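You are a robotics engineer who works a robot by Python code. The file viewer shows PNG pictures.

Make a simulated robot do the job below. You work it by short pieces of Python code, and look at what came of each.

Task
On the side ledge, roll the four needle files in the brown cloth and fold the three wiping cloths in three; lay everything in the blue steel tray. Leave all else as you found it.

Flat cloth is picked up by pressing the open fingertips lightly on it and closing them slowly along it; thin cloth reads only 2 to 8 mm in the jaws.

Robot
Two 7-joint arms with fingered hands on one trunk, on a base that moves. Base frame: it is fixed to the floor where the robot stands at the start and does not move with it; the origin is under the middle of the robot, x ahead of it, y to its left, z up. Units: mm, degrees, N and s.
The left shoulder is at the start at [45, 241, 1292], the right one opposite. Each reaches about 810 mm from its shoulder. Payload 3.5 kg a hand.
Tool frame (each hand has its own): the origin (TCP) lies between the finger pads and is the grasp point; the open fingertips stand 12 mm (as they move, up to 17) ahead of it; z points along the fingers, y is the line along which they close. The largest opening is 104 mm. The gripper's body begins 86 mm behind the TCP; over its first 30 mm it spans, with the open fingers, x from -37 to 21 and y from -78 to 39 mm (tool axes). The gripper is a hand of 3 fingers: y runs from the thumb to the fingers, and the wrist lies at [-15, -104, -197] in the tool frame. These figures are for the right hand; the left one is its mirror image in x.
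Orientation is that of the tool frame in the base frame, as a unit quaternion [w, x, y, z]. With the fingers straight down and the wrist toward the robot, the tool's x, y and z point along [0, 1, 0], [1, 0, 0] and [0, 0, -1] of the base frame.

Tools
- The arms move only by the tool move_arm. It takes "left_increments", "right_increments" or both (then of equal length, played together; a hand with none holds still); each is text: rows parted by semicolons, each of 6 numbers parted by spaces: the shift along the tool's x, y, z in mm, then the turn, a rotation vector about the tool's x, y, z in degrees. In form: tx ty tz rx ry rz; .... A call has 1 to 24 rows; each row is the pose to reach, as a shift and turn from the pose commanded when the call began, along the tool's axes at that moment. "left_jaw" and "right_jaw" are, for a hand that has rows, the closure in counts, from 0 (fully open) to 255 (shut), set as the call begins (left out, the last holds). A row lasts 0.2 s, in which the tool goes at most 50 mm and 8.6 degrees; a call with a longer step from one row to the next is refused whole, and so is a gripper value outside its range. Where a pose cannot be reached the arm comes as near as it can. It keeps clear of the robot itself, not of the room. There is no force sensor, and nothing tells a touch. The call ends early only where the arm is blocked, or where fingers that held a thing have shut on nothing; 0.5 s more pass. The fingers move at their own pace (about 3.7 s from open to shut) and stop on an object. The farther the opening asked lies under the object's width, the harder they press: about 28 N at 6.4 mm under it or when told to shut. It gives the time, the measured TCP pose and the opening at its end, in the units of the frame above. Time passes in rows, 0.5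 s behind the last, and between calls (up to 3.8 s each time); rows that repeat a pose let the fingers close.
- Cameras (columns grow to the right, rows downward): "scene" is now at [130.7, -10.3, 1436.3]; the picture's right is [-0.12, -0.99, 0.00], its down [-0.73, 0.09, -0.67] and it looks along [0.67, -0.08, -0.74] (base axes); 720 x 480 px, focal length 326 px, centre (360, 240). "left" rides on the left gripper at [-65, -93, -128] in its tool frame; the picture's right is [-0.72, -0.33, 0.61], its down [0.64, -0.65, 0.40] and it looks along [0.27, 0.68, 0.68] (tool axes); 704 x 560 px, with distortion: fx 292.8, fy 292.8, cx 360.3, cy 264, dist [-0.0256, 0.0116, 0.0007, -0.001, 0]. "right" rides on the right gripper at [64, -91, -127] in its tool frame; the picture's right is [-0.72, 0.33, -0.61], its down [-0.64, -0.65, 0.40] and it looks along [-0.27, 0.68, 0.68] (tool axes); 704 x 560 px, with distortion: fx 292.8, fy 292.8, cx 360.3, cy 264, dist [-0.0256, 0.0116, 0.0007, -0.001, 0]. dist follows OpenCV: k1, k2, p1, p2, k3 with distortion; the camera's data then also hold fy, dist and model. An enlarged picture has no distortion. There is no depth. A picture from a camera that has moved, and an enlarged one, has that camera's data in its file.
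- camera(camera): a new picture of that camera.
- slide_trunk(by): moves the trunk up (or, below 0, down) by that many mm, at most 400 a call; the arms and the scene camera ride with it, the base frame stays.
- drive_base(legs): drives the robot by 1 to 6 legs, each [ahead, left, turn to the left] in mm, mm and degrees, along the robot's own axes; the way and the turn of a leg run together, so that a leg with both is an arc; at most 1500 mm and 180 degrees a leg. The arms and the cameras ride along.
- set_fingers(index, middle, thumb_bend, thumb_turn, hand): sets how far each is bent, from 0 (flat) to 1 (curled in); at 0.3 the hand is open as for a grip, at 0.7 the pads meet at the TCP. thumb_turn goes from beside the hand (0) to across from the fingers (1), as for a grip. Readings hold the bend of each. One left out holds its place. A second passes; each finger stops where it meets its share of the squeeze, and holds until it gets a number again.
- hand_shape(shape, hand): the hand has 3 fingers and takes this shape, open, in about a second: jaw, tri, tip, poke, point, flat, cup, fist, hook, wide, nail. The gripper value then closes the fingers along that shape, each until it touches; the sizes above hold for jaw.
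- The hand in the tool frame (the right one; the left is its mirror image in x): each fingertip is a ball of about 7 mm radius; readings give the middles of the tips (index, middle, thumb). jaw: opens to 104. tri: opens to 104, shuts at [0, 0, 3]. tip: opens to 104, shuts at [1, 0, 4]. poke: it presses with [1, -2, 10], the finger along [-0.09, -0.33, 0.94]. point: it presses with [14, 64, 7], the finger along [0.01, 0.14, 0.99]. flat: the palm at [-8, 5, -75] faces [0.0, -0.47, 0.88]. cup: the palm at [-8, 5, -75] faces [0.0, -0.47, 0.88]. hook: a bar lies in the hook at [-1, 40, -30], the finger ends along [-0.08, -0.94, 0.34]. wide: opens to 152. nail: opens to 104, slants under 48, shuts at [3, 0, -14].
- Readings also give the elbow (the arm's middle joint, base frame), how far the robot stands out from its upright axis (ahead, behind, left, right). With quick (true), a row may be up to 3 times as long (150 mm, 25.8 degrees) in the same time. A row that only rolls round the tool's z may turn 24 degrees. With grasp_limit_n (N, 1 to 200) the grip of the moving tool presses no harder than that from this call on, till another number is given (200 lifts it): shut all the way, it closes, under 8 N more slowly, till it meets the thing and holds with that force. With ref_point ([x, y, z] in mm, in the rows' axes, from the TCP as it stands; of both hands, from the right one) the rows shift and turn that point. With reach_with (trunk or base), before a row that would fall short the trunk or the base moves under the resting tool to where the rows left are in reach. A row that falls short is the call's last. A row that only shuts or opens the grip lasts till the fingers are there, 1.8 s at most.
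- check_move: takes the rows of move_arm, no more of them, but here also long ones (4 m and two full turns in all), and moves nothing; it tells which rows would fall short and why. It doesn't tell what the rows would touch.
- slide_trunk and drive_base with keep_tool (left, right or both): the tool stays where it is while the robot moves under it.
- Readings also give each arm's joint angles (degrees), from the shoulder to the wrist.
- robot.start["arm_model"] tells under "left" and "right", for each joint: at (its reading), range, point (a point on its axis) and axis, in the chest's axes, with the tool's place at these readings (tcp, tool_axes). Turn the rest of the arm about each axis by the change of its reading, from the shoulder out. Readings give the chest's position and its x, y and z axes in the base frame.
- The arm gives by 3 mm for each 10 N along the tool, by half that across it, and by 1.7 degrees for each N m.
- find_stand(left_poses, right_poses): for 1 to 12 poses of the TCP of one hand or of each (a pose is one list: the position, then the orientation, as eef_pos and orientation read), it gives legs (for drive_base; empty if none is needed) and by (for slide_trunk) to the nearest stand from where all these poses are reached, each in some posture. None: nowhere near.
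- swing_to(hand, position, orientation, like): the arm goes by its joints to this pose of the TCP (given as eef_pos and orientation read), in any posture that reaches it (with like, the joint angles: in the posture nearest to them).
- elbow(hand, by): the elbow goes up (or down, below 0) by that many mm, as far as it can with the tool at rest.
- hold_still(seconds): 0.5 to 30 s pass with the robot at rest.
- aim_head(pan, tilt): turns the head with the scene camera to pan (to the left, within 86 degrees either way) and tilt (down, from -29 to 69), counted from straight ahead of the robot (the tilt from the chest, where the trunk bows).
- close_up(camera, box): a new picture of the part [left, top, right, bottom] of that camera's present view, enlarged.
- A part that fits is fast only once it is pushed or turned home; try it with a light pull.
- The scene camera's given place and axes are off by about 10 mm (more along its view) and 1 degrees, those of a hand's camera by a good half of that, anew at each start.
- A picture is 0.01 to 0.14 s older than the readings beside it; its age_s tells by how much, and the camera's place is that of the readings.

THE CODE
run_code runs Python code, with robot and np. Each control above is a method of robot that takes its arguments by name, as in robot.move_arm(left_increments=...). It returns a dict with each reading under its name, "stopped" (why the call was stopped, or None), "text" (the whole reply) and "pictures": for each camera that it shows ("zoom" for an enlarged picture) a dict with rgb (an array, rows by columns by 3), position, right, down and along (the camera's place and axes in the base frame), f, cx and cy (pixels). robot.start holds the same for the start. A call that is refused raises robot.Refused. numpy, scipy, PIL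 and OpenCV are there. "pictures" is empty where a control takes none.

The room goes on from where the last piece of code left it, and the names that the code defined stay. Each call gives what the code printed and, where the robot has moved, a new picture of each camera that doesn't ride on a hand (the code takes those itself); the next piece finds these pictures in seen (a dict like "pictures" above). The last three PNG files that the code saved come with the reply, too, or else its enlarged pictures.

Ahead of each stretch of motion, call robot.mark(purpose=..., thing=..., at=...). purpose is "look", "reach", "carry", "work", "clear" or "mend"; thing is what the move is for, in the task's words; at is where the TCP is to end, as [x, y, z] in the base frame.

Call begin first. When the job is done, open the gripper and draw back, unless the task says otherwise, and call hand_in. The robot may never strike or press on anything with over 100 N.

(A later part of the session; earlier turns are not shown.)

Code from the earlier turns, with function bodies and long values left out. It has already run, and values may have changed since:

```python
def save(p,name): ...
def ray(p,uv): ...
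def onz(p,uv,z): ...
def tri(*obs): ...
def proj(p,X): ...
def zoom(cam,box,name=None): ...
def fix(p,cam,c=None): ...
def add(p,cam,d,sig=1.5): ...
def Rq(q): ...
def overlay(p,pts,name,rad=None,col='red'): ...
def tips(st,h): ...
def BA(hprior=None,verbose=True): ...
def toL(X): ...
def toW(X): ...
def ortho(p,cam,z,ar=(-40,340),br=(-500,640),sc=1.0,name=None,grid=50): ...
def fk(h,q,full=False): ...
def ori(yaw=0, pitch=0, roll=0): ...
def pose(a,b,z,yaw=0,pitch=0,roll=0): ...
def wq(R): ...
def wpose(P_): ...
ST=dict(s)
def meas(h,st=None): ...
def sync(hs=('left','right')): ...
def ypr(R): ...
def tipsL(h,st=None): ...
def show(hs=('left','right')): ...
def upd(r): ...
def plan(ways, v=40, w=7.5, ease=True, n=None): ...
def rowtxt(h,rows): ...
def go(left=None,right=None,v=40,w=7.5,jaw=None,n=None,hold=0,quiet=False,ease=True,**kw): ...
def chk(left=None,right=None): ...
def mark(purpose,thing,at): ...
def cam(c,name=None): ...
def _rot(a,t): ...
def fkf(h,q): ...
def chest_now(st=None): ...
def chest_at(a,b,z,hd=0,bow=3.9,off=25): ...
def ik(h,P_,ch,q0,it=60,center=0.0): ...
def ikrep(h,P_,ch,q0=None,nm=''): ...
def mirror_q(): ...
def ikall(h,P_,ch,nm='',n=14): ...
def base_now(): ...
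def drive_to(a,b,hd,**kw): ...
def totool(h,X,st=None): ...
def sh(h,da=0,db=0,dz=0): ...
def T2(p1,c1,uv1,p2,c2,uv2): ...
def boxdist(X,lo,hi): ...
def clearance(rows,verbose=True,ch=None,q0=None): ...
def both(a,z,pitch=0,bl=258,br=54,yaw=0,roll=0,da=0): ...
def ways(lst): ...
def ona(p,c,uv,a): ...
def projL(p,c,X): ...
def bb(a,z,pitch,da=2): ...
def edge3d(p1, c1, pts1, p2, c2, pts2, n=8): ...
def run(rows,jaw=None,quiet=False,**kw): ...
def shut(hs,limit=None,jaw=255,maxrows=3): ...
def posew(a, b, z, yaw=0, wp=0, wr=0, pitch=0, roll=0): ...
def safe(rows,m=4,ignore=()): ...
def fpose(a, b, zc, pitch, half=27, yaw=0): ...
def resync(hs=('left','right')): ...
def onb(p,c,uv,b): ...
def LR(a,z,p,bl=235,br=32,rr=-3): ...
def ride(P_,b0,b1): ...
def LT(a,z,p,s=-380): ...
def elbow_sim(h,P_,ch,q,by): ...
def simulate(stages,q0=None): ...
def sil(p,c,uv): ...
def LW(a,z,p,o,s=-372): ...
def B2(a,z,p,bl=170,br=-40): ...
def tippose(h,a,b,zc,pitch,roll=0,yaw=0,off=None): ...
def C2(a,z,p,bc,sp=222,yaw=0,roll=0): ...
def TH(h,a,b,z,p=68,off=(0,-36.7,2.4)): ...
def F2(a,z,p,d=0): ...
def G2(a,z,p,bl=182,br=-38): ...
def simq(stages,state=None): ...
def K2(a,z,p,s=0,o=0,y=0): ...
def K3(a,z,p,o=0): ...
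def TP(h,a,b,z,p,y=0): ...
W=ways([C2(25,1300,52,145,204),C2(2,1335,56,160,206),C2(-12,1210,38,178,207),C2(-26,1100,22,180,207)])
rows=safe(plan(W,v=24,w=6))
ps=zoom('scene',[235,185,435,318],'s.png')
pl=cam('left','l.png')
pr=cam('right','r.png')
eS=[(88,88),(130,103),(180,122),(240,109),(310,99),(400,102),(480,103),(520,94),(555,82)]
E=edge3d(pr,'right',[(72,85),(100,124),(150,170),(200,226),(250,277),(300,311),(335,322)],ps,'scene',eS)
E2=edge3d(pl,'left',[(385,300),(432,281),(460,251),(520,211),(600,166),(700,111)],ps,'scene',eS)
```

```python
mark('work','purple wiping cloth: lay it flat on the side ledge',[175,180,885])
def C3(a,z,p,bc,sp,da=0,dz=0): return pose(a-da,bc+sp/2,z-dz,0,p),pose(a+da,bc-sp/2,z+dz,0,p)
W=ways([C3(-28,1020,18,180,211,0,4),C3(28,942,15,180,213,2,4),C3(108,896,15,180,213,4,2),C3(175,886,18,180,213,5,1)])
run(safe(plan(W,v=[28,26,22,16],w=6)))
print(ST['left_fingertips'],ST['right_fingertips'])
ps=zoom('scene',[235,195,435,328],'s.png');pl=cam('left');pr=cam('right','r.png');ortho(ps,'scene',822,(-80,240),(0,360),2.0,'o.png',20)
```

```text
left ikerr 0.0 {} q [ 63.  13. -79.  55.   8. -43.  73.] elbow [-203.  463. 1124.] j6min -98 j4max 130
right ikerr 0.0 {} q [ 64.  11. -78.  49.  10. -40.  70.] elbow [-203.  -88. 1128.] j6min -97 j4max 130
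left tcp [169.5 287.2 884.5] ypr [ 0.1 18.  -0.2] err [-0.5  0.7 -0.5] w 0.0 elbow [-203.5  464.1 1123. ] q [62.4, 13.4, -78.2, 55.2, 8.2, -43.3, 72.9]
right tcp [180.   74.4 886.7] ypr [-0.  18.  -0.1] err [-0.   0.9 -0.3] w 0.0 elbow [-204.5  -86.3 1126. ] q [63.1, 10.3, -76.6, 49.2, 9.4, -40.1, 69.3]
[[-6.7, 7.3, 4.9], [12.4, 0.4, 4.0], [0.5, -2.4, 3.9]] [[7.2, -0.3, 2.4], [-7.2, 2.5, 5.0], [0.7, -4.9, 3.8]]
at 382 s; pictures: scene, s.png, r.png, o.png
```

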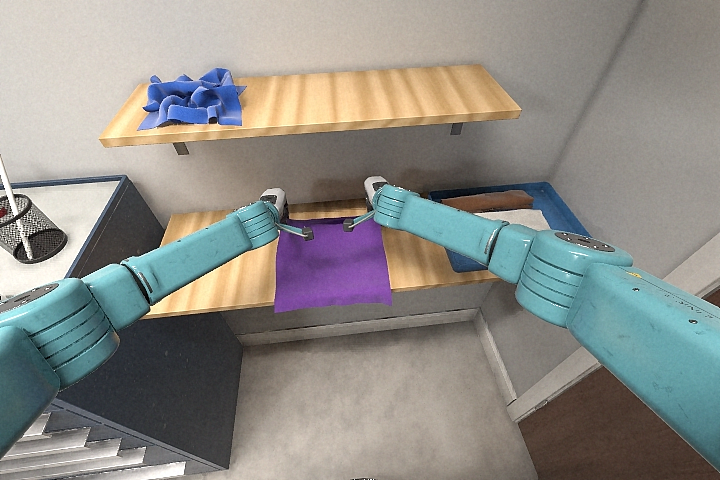

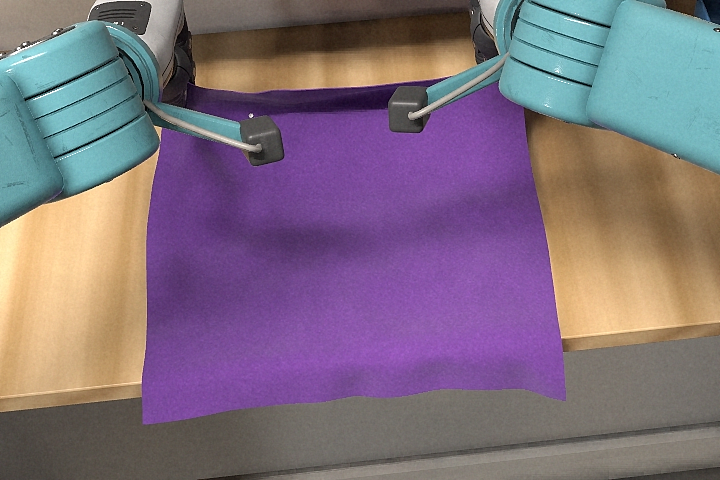

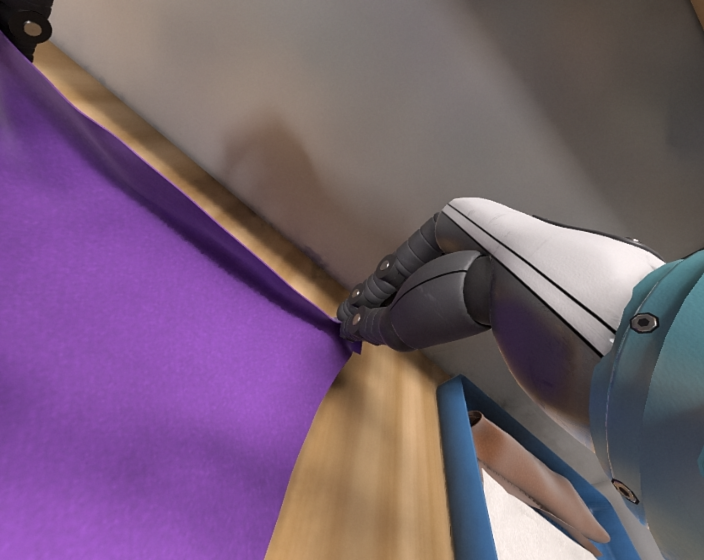

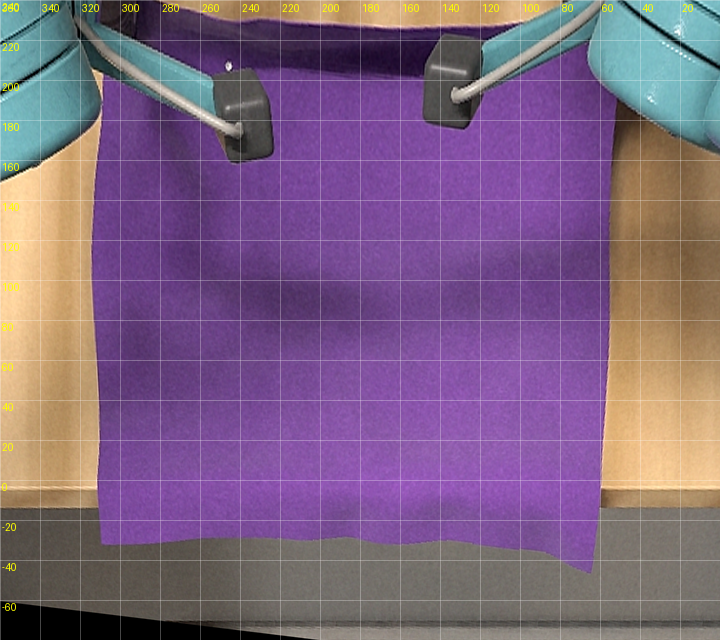

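```python
mark('work','purple wiping cloth: fold the first third',[76,180,839])
def D2(al,ar,z,p,bl=287,br=73): return pose(al,bl,z,0,p),pose(ar,br,z,0,p)
W=ways([D2(173,188,886,18),D2(162,168,891,20),D2(135,133,886,24),D2(104,96,866,24),D2(82,71,839,20)])
run(safe(plan(W,v=[8,13,16,16,13],w=5)))
print(tipsL('left'),tipsL('right'))
ps=zoom('scene',[245,205,425,325],'s.png');pl=cam('left','l.png');pr=cam('right','r.png');ortho(ps,'scene',826,(-70,200),(0,360),2.0,'o.png',20)
```

```text
left ikerr 0.0 {} q [ 51.  22. -80.  77.  -8. -54.  86.] elbow [-247.  510. 1081.] j6min -54 j4max 77
right ikerr 0.0 {} q [ 49.  23. -78.  79.  -9. -54.  84.] elbow [-259. -151. 1075.] j6min -54 j4max 79
left tcp [ 81.5 287.4 838.1] ypr [ 0.2 19.8 -0.1] err [-0.5  0.4 -0.9] w 0.0 elbow [-248.4  509.4 1080. ] q [50.4, 22.2, -79.3, 76.7, -8.3, -53.8, 85.3]
right tcp [ 71.2  73.4 839. ] ypr [-0.1 20.1 -0.2] err [ 0.2  0.4 -0. ] w 0.0 elbow [-256.6 -151.7 1078. ] q [49.7, 23.0, -79.5, 79.2, -9.2, -54.6, 85.4]
[[ 90.1 280.8 836. ]
 [ 83.2 299.8 834.5]
 [ 80.6 287.9 833.6]] [[ 72.   81.1 836.4]
 [ 75.3  66.1 835.2]
 [ 67.9  74.1 833.7]]
at 385 s; pictures: scene, l.png, r.png, o.png
```

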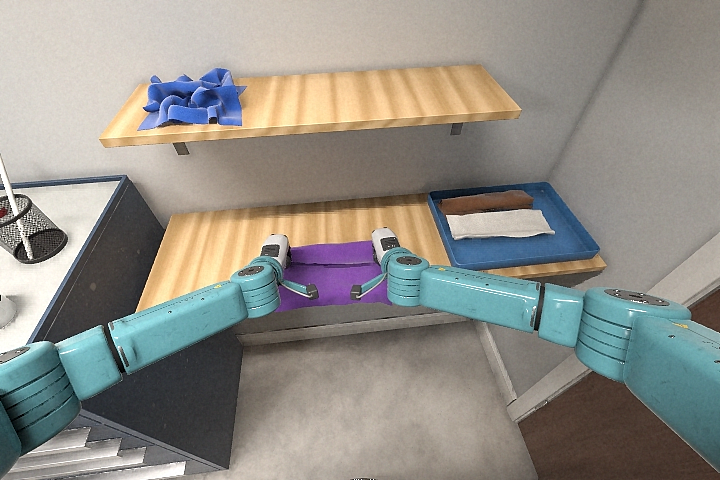

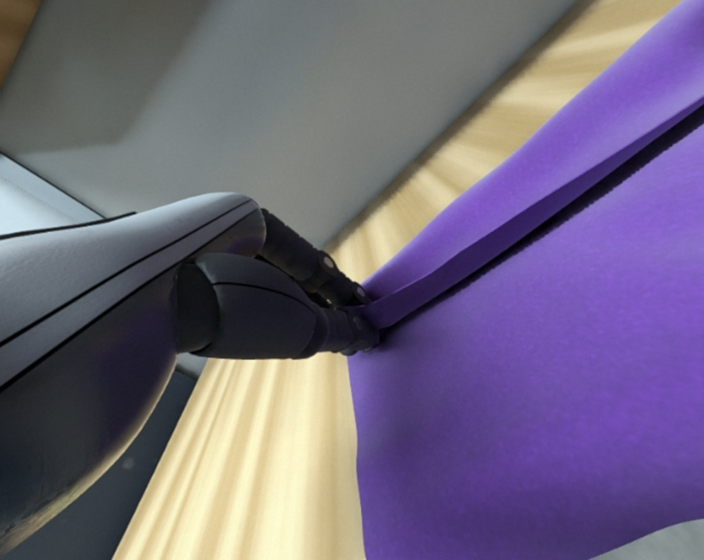

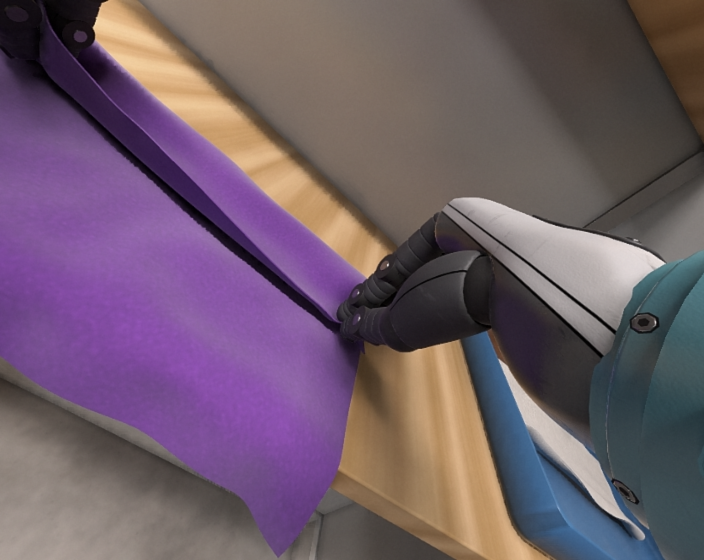

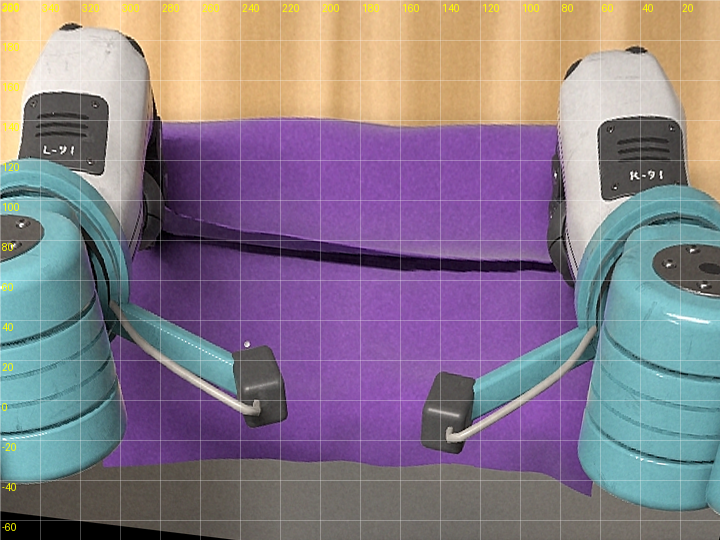

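```python
run(plan(ways([D2(75,66,839,20)]),v=5),quiet=True)
mark('reach','purple wiping cloth, free edge over the front of the ledge',[-45,186,808])
W=ways([D2(74,65,844,19),D2(71,62,853,19),D2(58,52,874,24),D2(-10,-10,878,42,290,76),D2(-52,-52,848,60,293,78),D2(-46,-46,808,68,294,78)])
rows=safe(plan(W,v=[1.7,4,10,28,28,20],w=8,ease=False),m=2);print(len(rows['left']))
run(rows,jaw={'left':128,'right':128})
ps=zoom('scene',[245,225,415,338],'s.png');pl=cam('left','l.png');pr=cam('right','r.png')
```

```text
left ikerr 0.0 {} q [ 27.  14. -91.  55. -84. -86. 139.] elbow [-349.  469. 1000.] j6min -86 j4max 99
right ikerr 0.0 {} q [ 27.  13. -92.  54. -85. -85. 139.] elbow [-351.  -97.  999.] j6min -85 j4max 98
15
left tcp [-46.4 294.3 807.6] ypr [-0.3 68.1  0.3] err [-0.4  0.3 -0.4] w 52.6 elbow [-346.2  469.1 1001. ] q [27.2, 14.2, -92.9, 54.8, -82.9, -86.8, 139.2]
right tcp [-45.6  78.3 808. ] ypr [-0.7 68.1  0.9] err [ 0.4  0.3 -0. ] w 52.4 elbow [-350.8  -96.1  999. ] q [26.9, 12.6, -91.7, 53.3, -84.6, -85.4, 139.6]
at 390 s; pictures: scene, s.png, l.png, r.png
```

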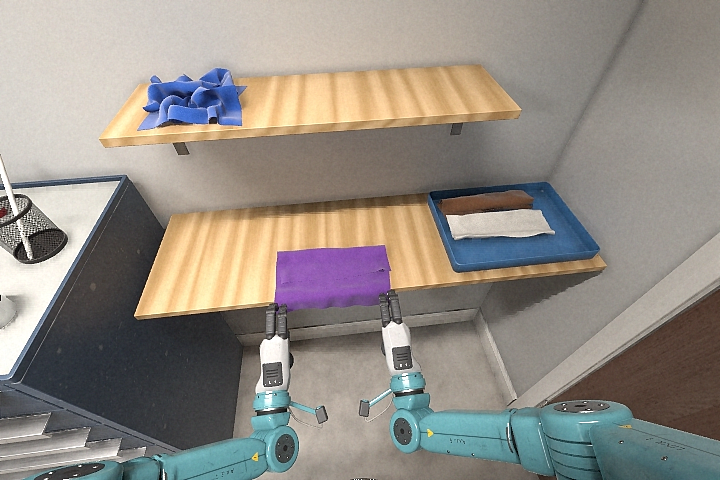

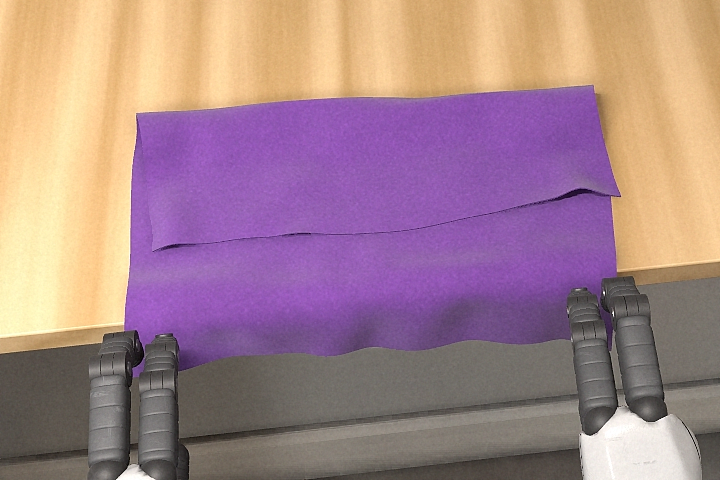

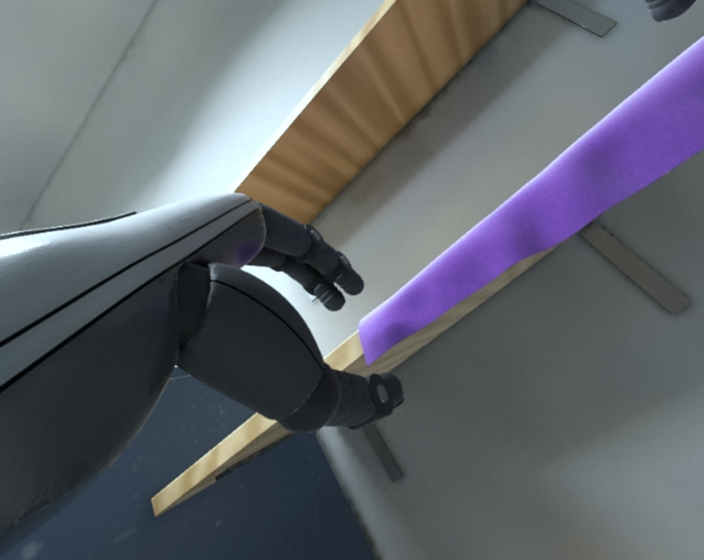

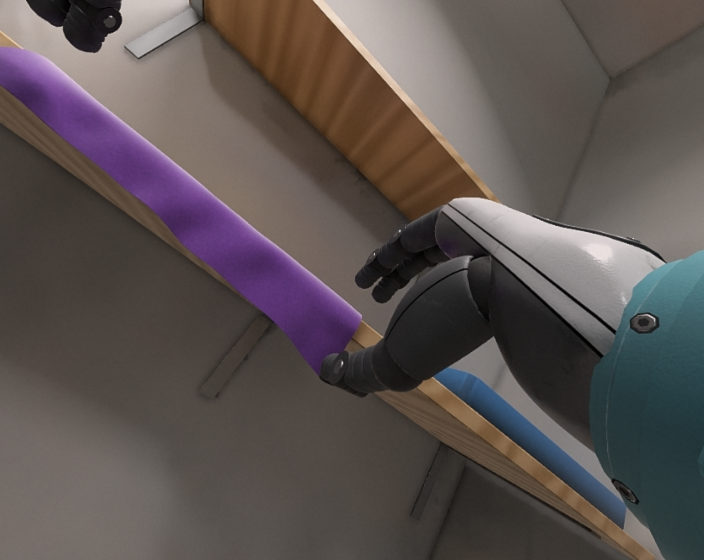

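```python
ortho(ps,'scene',826,(-70,200),(0,360),2.0,'o.png',20)
eS=[(134,378),(180,371),(220,359),(270,354),(330,355),(370,347),(420,349),(470,340),(520,345),(572,341),(610,350)]
print(edge3d(pl,'left',[(368,365),(385,350),(410,334),(460,301),(520,263),(600,215)],ps,'scene',eS).round(1))
print(edge3d(pr,'right',[(150,208),(200,262),(250,301),(280,326),(300,352),(320,375)],ps,'scene',eS).round(1))
for a in (-8,-14,-20): print(a,ona(pr,'right',(320,375),a).round(0),ona(pr,'right',(280,326),a).round(0),ona(pl,'left',(368,365),a).round(0))
fs=fix(ps,'scene')
for n,uv in dict(foldL=(137,113),foldM=(380,96),foldR=(594,86),HL=(153,251),HM=(380,233),HR=(620,196),edgeL=(124,324),edgeR=(617,264)).items(): print(n,toL(onz(fs,uv,827 if n[0]!='e' else 821)).round(1))
zr=zoom('right',[240,280,400,410],'r.png')
```

```text
[[-20.4 312.2 794.1   1.1]
 [-19.9 298.4 795.2   0.1]
 [-17.  280.4 794.1   0. ]
 [-13.4 245.1 792.2   0.2]
 [-15.5 207.8 788.9   0.1]
 [-15.3 165.5 784.2   0.1]]
[[-16.6 210.6 790.5   0.2]
 [-13.6 171.7 783.2   0.2]
 [-13.  134.1 782.2   0.2]
 [-17.3 109.8 780.3   0.1]
 [-14.9  88.1 774.6   0.1]
 [-18.2  68.7 770.    0.1]]
-8 [ -8.  64. 770.] [ -8. 108. 781.] [ -8. 320. 796.]
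-14 [-14.  67. 770.] [-14. 109. 781.] [-14. 317. 795.]
-20 [-20.  69. 770.] [-20. 110. 780.] [-20. 314. 794.]
foldL [128.9 310.4 827. ]
foldM [124.4 173.6 827. ]
foldR [116.7  51.7 827. ]
HL [ 34.2 297.7 827. ]
HM [ 31.  179.9 827. ]
HR [ 39.   50.9 827. ]
edgeL [ -4.  311.7 821. ]
edgeR [  0.7  59.1 821. ]
at 390 s; pictures: o.png, r.png
```

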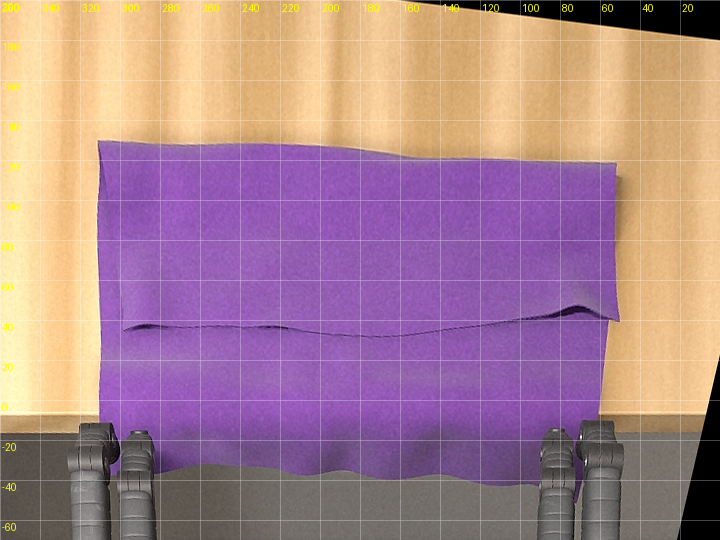

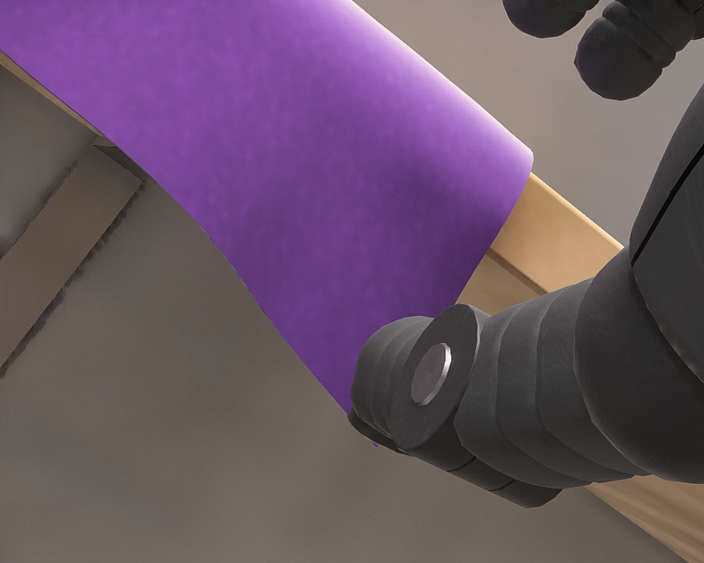

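```python
tl=np.array(ST['left_fingertips'][2]);tr=np.array([0,-41,2.2]);print(tl)
Lp=[(-42,776),(-24,777),(-9,779),(-8.5,787),(-13,793),(-19,801),(-23.5,810)]
Rp=[(-48,758),(-26,755),(-2,757),(-2,766),(-14,771),(-28,784),(-41,808)]
W={'left':[TH('left',a,294,z,68,tl) for a,z in Lp],'right':[TH('right',a,78,z,68,tr) for a,z in Rp]}
rows=plan(W,v=[7,12,12,7,7,8,9],w=6);print(len(rows['left']));run(rows,jaw={'right':97})
print(tipsL('left'),tipsL('right'),ST['right_fingertips'])
ps=zoom('scene',[245,225,415,338],'s.png');zl=zoom('left',[280,250,480,450],'l.png');zr=zoom('right',[250,230,450,430],'r.png')
```

```text
[ -0.4 -34.    3.3]
16
left tcp [-13.9 294.6 842.5] ypr [ 0.  68.1  0.1] err [-0.1  0.2 -0.3] w 52.6 elbow [-329.2  489.1 1013. ] q [30.9, 18.2, -90.4, 63.8, -81.3, -82.7, 133.6]
right tcp [-27.1  77.4 846.4] ypr [-0.5 67.9  0.4] err [ 0.5 -0.6 -0.4] w 65.0 elbow [-336.8 -126.3 1011. ] q [30.4, 18.2, -91.2, 66.6, -81.5, -83.4, 131.6]
[[  2.4 289.4 872.3]
 [  1.9 306.4 872.6]
 [-23.5 294.2 809.7]] [[ -9.4  83.4 881.1]
 [ -8.6  66.3 881.1]
 [-39.1  77.6 807.7]] [[6.1, 38.8, 3.4], [-11.0, 39.1, 4.1], [0.1, -40.3, 3.5]]
at 394 s; pictures: scene, s.png, l.png, r.png
```

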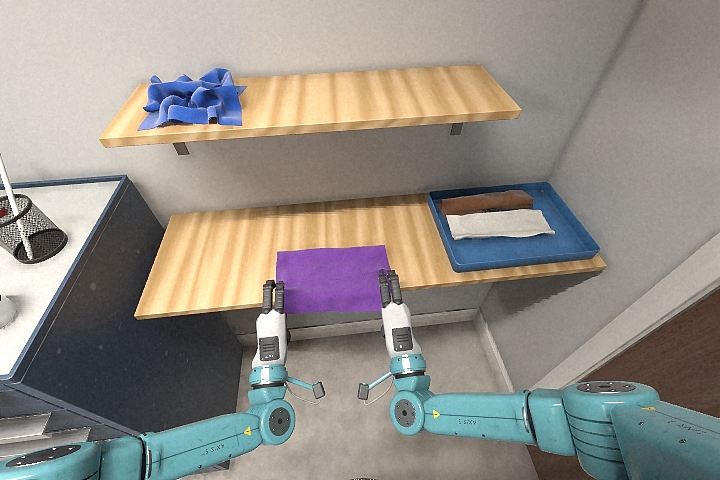

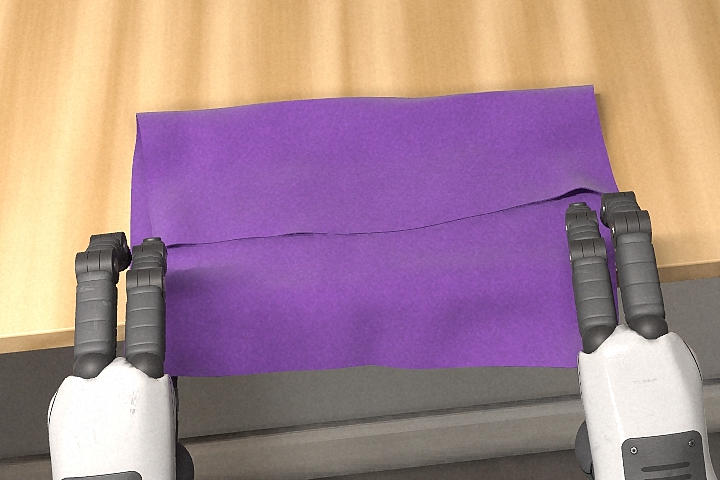

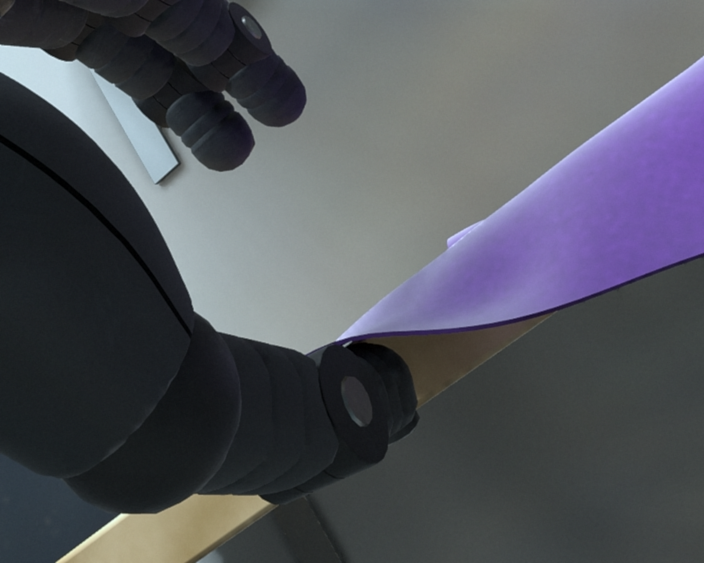

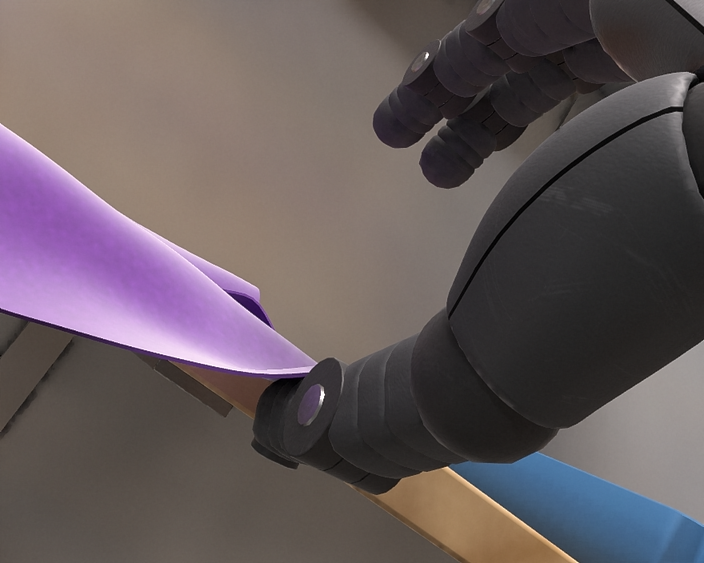

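```python
rl=plan({'left':[pose(-22,294,824,0,68)]},n=10,ease=False)['left'];rr=plan({'right':[pose(-35,78,823,0,68)]},n=12,ease=False)['right']
run({'left':rl+[rl[-1]]*3,'right':rr+[rr[-1]]},jaw={'left':255,'right':255},grasp_limit_n=20)
print(ST['left_fingertips'],ST['right_fingertips'])
ps=zoom('scene',[245,225,415,338],'s.png');zl=zoom('left',[280,250,480,450],'l.png');zr=zoom('right',[250,230,450,430],'r.png')
```

```text
left tcp [-22.2 294.  824.1] ypr [ 0.  68.1  0.1] err [-0.2 -0.   0.1] w 0.0 elbow [-335.  475. 1007.] q [29.4, 15.5, -90.9, 57.8, -82.5, -83.7, 137.2]
right tcp [-34.5  77.5 822.2] ypr [-0.2 68.   0.4] err [ 0.5 -0.5 -0.8] w 0.0 elbow [-343. -107. 1004.] q [28.7, 14.7, -91.7, 58.1, -83.0, -84.4, 136.7]
[[-4.4, 3.3, 4.0], [10.0, 2.1, 3.6], [1.3, -6.2, 4.4]] [[7.5, 0.9, 4.2], [-11.0, 1.4, 3.6], [-0.6, -7.4, 4.0]]
at 398 s; pictures: scene, s.png, l.png, r.png
```

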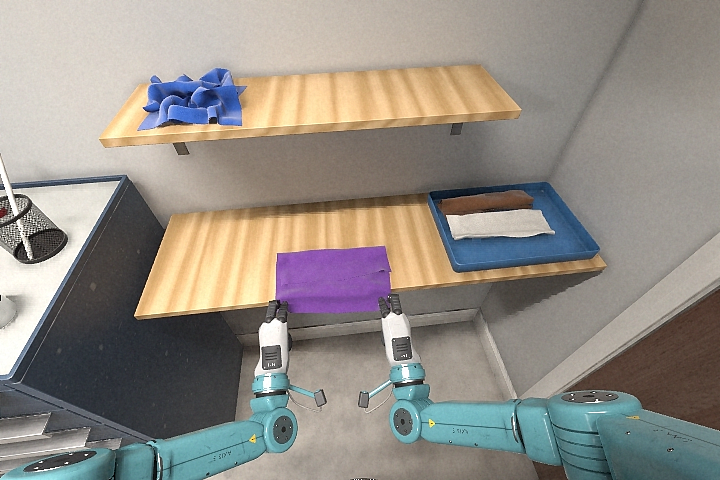

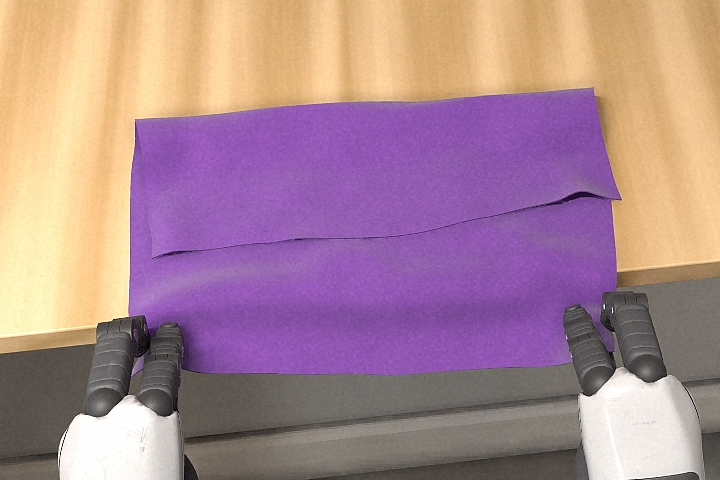

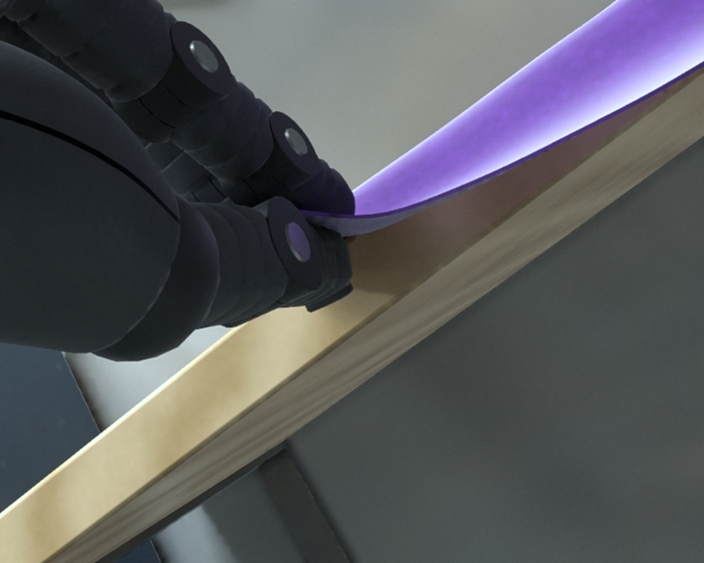

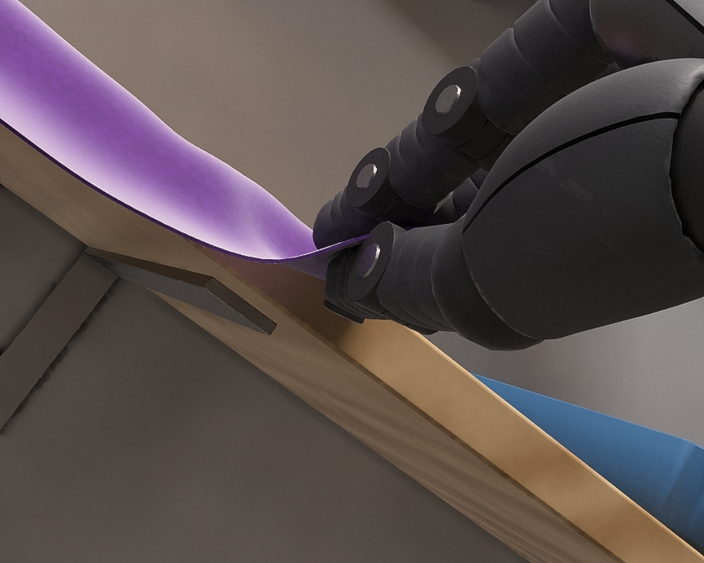

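```python
mark('work','purple wiping cloth: fold the second third',[28,184,848])
def F3(al,ar,z,p,db=0): return pose(al,295+db,z,0,p),pose(ar,77+db,z,0,p)
W=ways([F3(-55,-64,828,66),F3(-89,-93,832,62),F3(-80,-85,855,50),F3(-60,-62,875,28),F3(-31,-30,884,2,-1),F3(-3,1,876,-15,-2),F3(17,22,859,-24,-2),F3(24,30,848,-27,-2)])
rows=plan(W,v=14,w=8);print(len(rows['left']));run(safe(rows,m=4))
print(ST['left_fingertips'],ST['right_fingertips'])
ps=zoom('scene',[245,225,415,338],'s.png');pl=cam('left');pr=cam('right')
ortho(pl,'left',832,(-50,90),(150,340),4,'l.png',10);ortho(pr,'right',832,(-50,90),(20,230),3.6,'r.png',10)
```

```text
19
left ikerr 0.0 {'ledge': (30, 'knuckle', 18)} q [ 60.  13. -66.  57.  48. -76.  41.] elbow [-207.  465. 1118.] j6min -86 j4max 114
right ikerr 0.0 {'ledge': (30, 'knuckle', 18)} q [ 61.  10. -65.  52.  47. -75.  38.] elbow [-207.  -87. 1122.] j6min -86 j4max 113
left tcp [ 23.7 292.6 847.9] ypr [ -0.3 -26.9  -0.1] err [-0.3 -0.4 -0.1] w 0.0 elbow [-206.   466.7 1120. ] q [60.6, 13.6, -67.0, 57.8, 48.7, -75.5, 40.9]
right tcp [ 31.3  75.5 847.8] ypr [  0.1 -27.    0.1] err [ 1.3  0.5 -0.2] w 0.0 elbow [-205.8  -84.5 1122. ] q [61.1, 9.6, -64.8, 51.7, 47.1, -75.1, 37.6]
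[[-5.4, -1.8, 2.3], [9.9, 5.5, 5.4], [6.0, -4.3, 2.7]] [[7.0, 0.9, 3.4], [-13.6, 2.7, 4.9], [-2.9, -4.2, 3.3]]
at 402 s; pictures: scene, s.png, l.png, r.png
```

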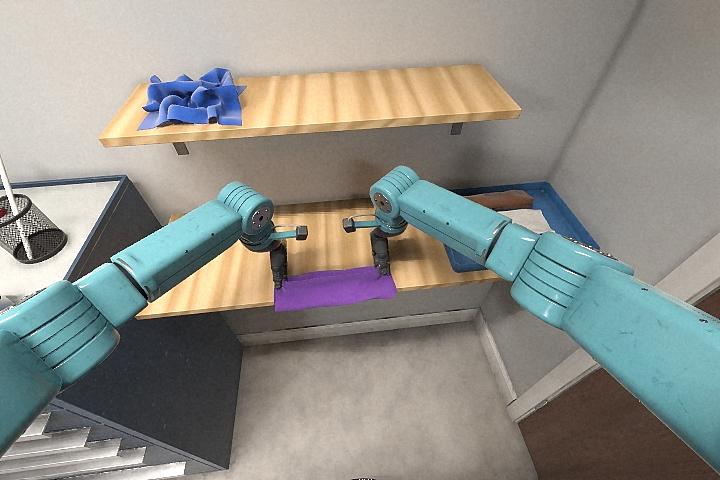

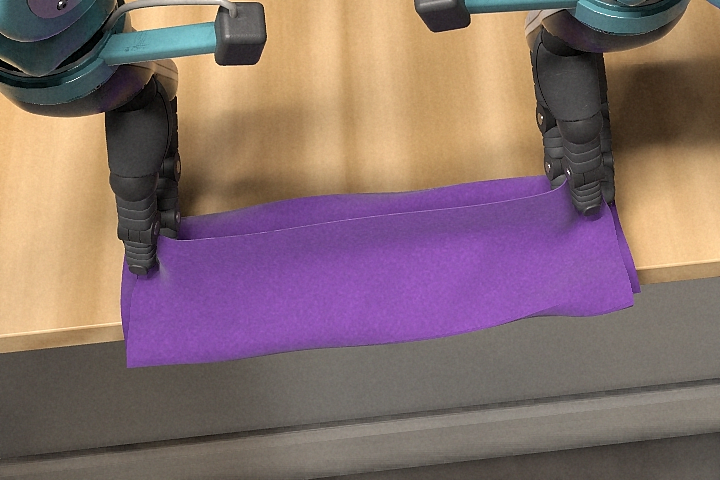

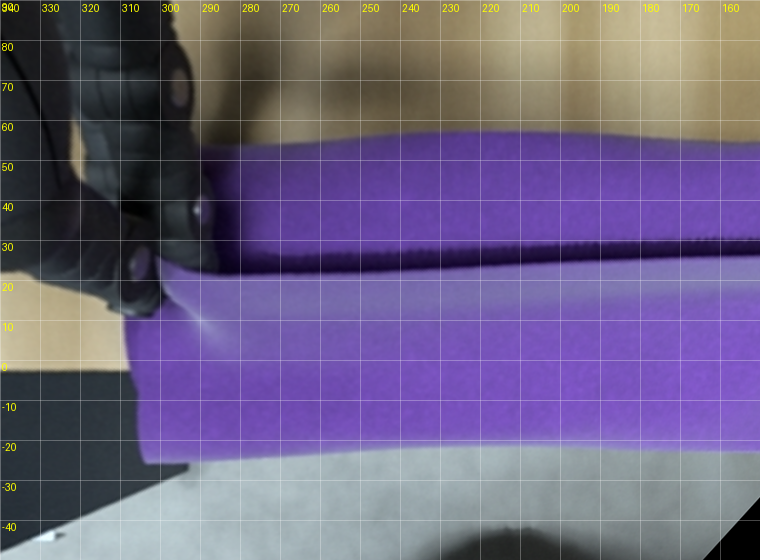

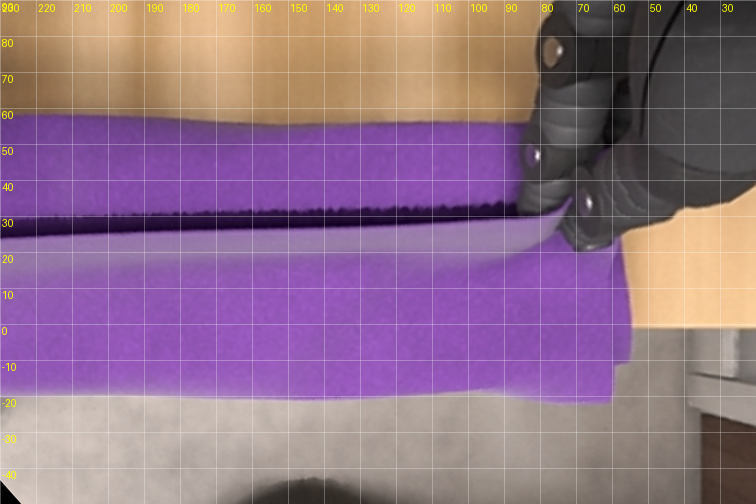

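```python
run(plan(ways([F3(32,37,845,-28,-2)]),v=5),quiet=True)
mark('clear','purple wiping cloth, folded',[-55,184,816])
def G3(al,ar,z,p,bl=293,br=75): return pose(al,bl,z,0,p),pose(ar,br,z,0,p)
W=ways([G3(35,40,852,-28),G3(39,44,866,-26),G3(32,35,888,-14),G3(-15,-15,888,20,288,80),G3(-58,-58,852,50,281,87),G3(-54,-54,816,62,279,89)])
rows=safe(plan(W,v=[2,6,14,25,25,18],w=8,ease=False),m=2);print(len(rows['left']))
run(rows,jaw={'left':158,'right':158})
ps=zoom('scene',[245,225,415,338],'s.png');pl=cam('left','l.png');pr=cam('right');ortho(ps,'scene',826,(-60,110),(10,360),2.2,'o.png',20)
```

```text
left ikerr 0.0 {'shelf': (41, 'wrist', 5), 'ledge': (26, 'knuckle', 0)} q [ 27.  18. -91.  68. -79. -83. 129.] elbow [-349.  490. 1003.] j6min -83 j4max 109
right ikerr 0.0 {'shelf': (37, 'wrist', 5), 'ledge': (26, 'knuckle', 0)} q [ 26.  17. -89.  67. -81. -81. 129.] elbow [-356. -121. 1001.] j6min -81 j4max 108
18
left tcp [-54.9 278.8 815.9] ypr [ 0.6 61.8 -0.5] err [-0.9 -0.2 -0.1] w 38.1 elbow [-347.4  489.1 1004. ] q [27.1, 18.2, -91.7, 68.4, -78.3, -83.2, 129.4]
right tcp [-53.7  88.6 815.8] ypr [-0.3 62.   0.3] err [ 0.3 -0.4 -0.2] w 40.3 elbow [-353.8 -121.  1002. ] q [26.6, 17.3, -90.2, 67.3, -79.9, -81.4, 129.5]
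at 409 s; pictures: scene, s.png, l.png, o.png
```

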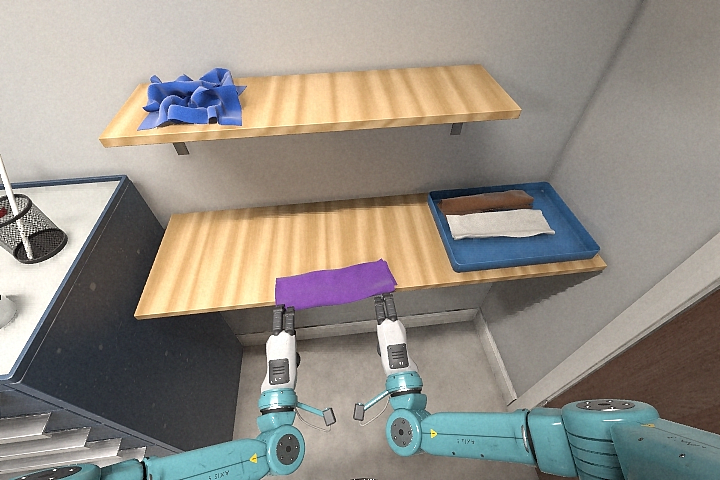

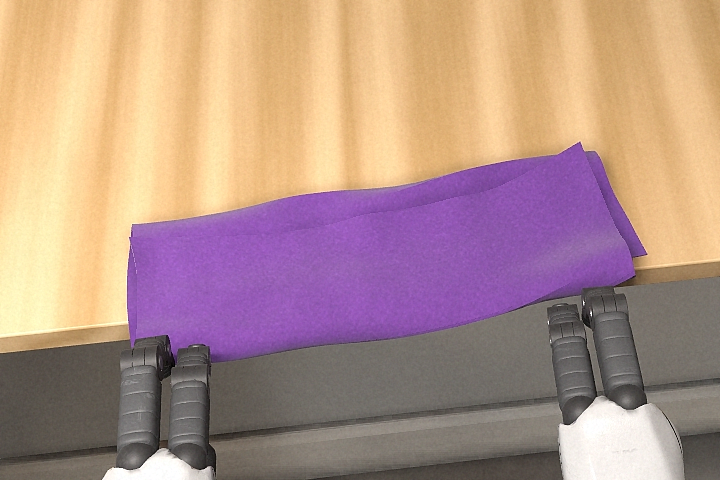

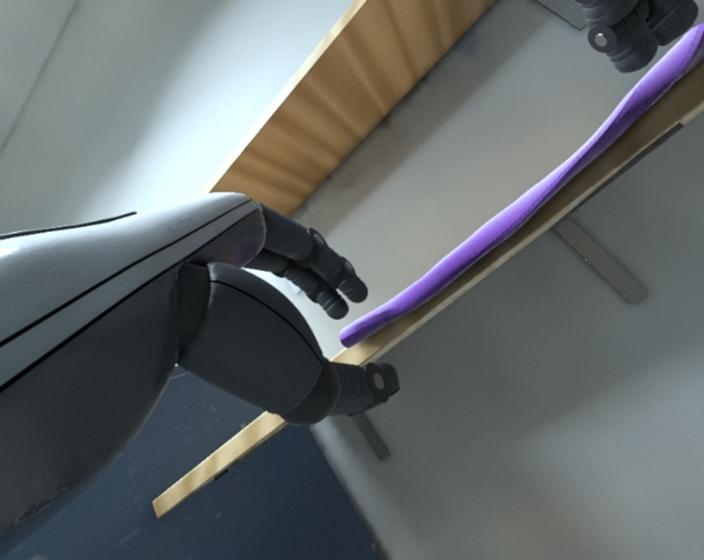

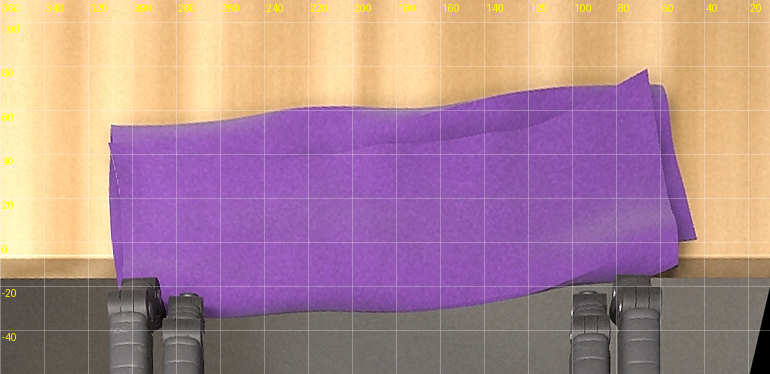

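```python
nS=[(135,366),(212,361),(300,348),(400,336),(470,322),(545,301),(600,288),(635,276)]
print('near',edge3d(pl,'left',[(345,343),(380,321),(420,294),(470,254),(530,205)],ps,'scene',nS).round(1))
zr=zoom('right',[200,190,430,390],'r.png');zl=zoom('left',[300,240,480,400],'l.png')
```

```text
near [[-28.  304.  819.5   0. ]
 [-27.7 275.7 816.6   0.2]
 [-25.8 245.5 814.6   0.3]
 [-24.9 208.6 814.8   0.4]
 [-24.1 168.  815.3   0.1]]
at 409 s; pictures: r.png, l.png
```

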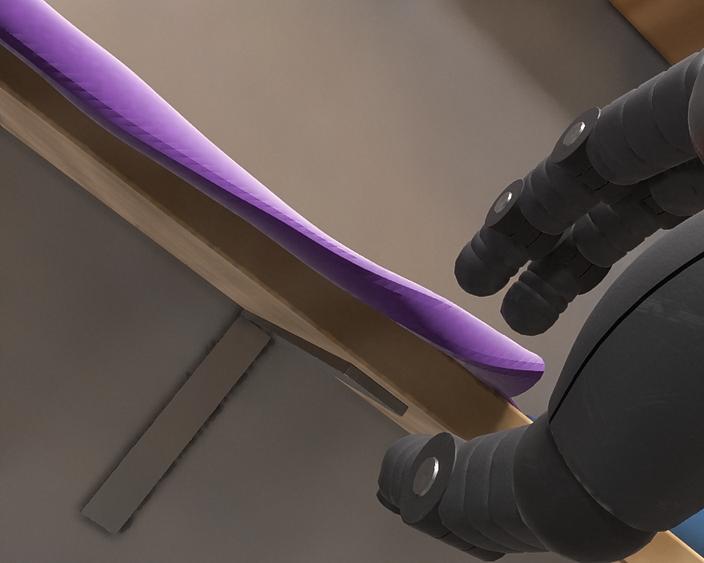

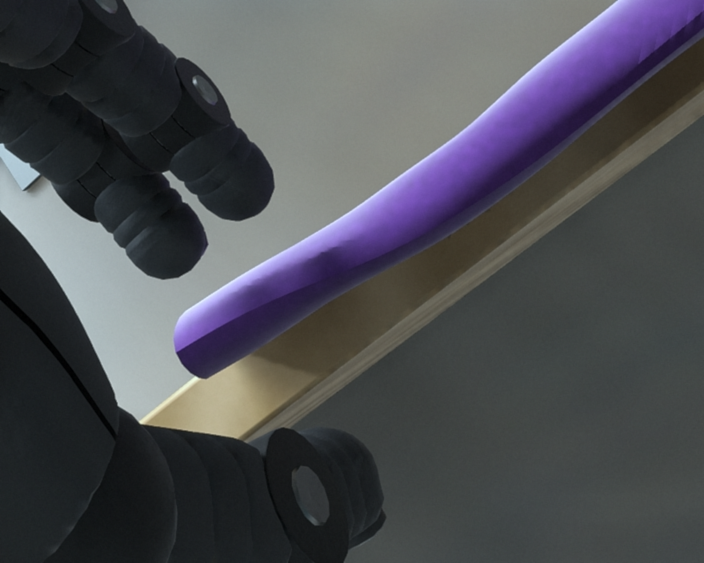

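```python
mark('reach','folded purple wiping cloth',[-10,189,830])
W={'left':[pose(-22,283,816,0,58),pose(-3,284,817,0,55)],'right':[pose(-22,93,821,0,58),pose(0,94,826,0,55)]}
r1=plan(W,v=14,w=5);run(r1,quiet=True)
rows=plan({'left':[pose(-12.5,284,826,0,55)],'right':[pose(-7,94,835,0,55)]},n=7,ease=False)
for h in rows: rows[h]=rows[h]+[rows[h][-1]]*2
run(rows,jaw={'left':255,'right':255},grasp_limit_n=20)
print(ST['left_fingertips'],ST['right_fingertips'])
ps=zoom('scene',[245,225,415,338],'s.png');zl=zoom('left',[280,250,480,450],'l.png');zr=zoom('right',[250,230,450,430],'r.png')
```

```text
left tcp [-11.7 283.  829.1] ypr [ 0.4 55.3 -0.3] err [ 0.8 -1.   3.1] w 0.0 elbow [-323.7  505.2 1020. ] q [32.2, 21.3, -88.9, 74.8, -68.8, -74.7, 123.4]
right tcp [ -6.5  93.  835. ] ypr [-0.3 55.2  0.4] err [ 0.5 -1.  -0. ] w 0.0 elbow [-330.9 -131.4 1016. ] q [31.1, 19.3, -85.2, 74.2, -70.5, -71.5, 121.2]
[[-4.9, 3.5, 3.6], [14.3, 4.3, 4.1], [1.2, -9.9, 4.9]] [[7.0, 0.2, 3.5], [-11.6, -3.8, 2.4], [1.6, -11.6, 2.9]]
at 414 s; pictures: scene, s.png, l.png, r.png
```

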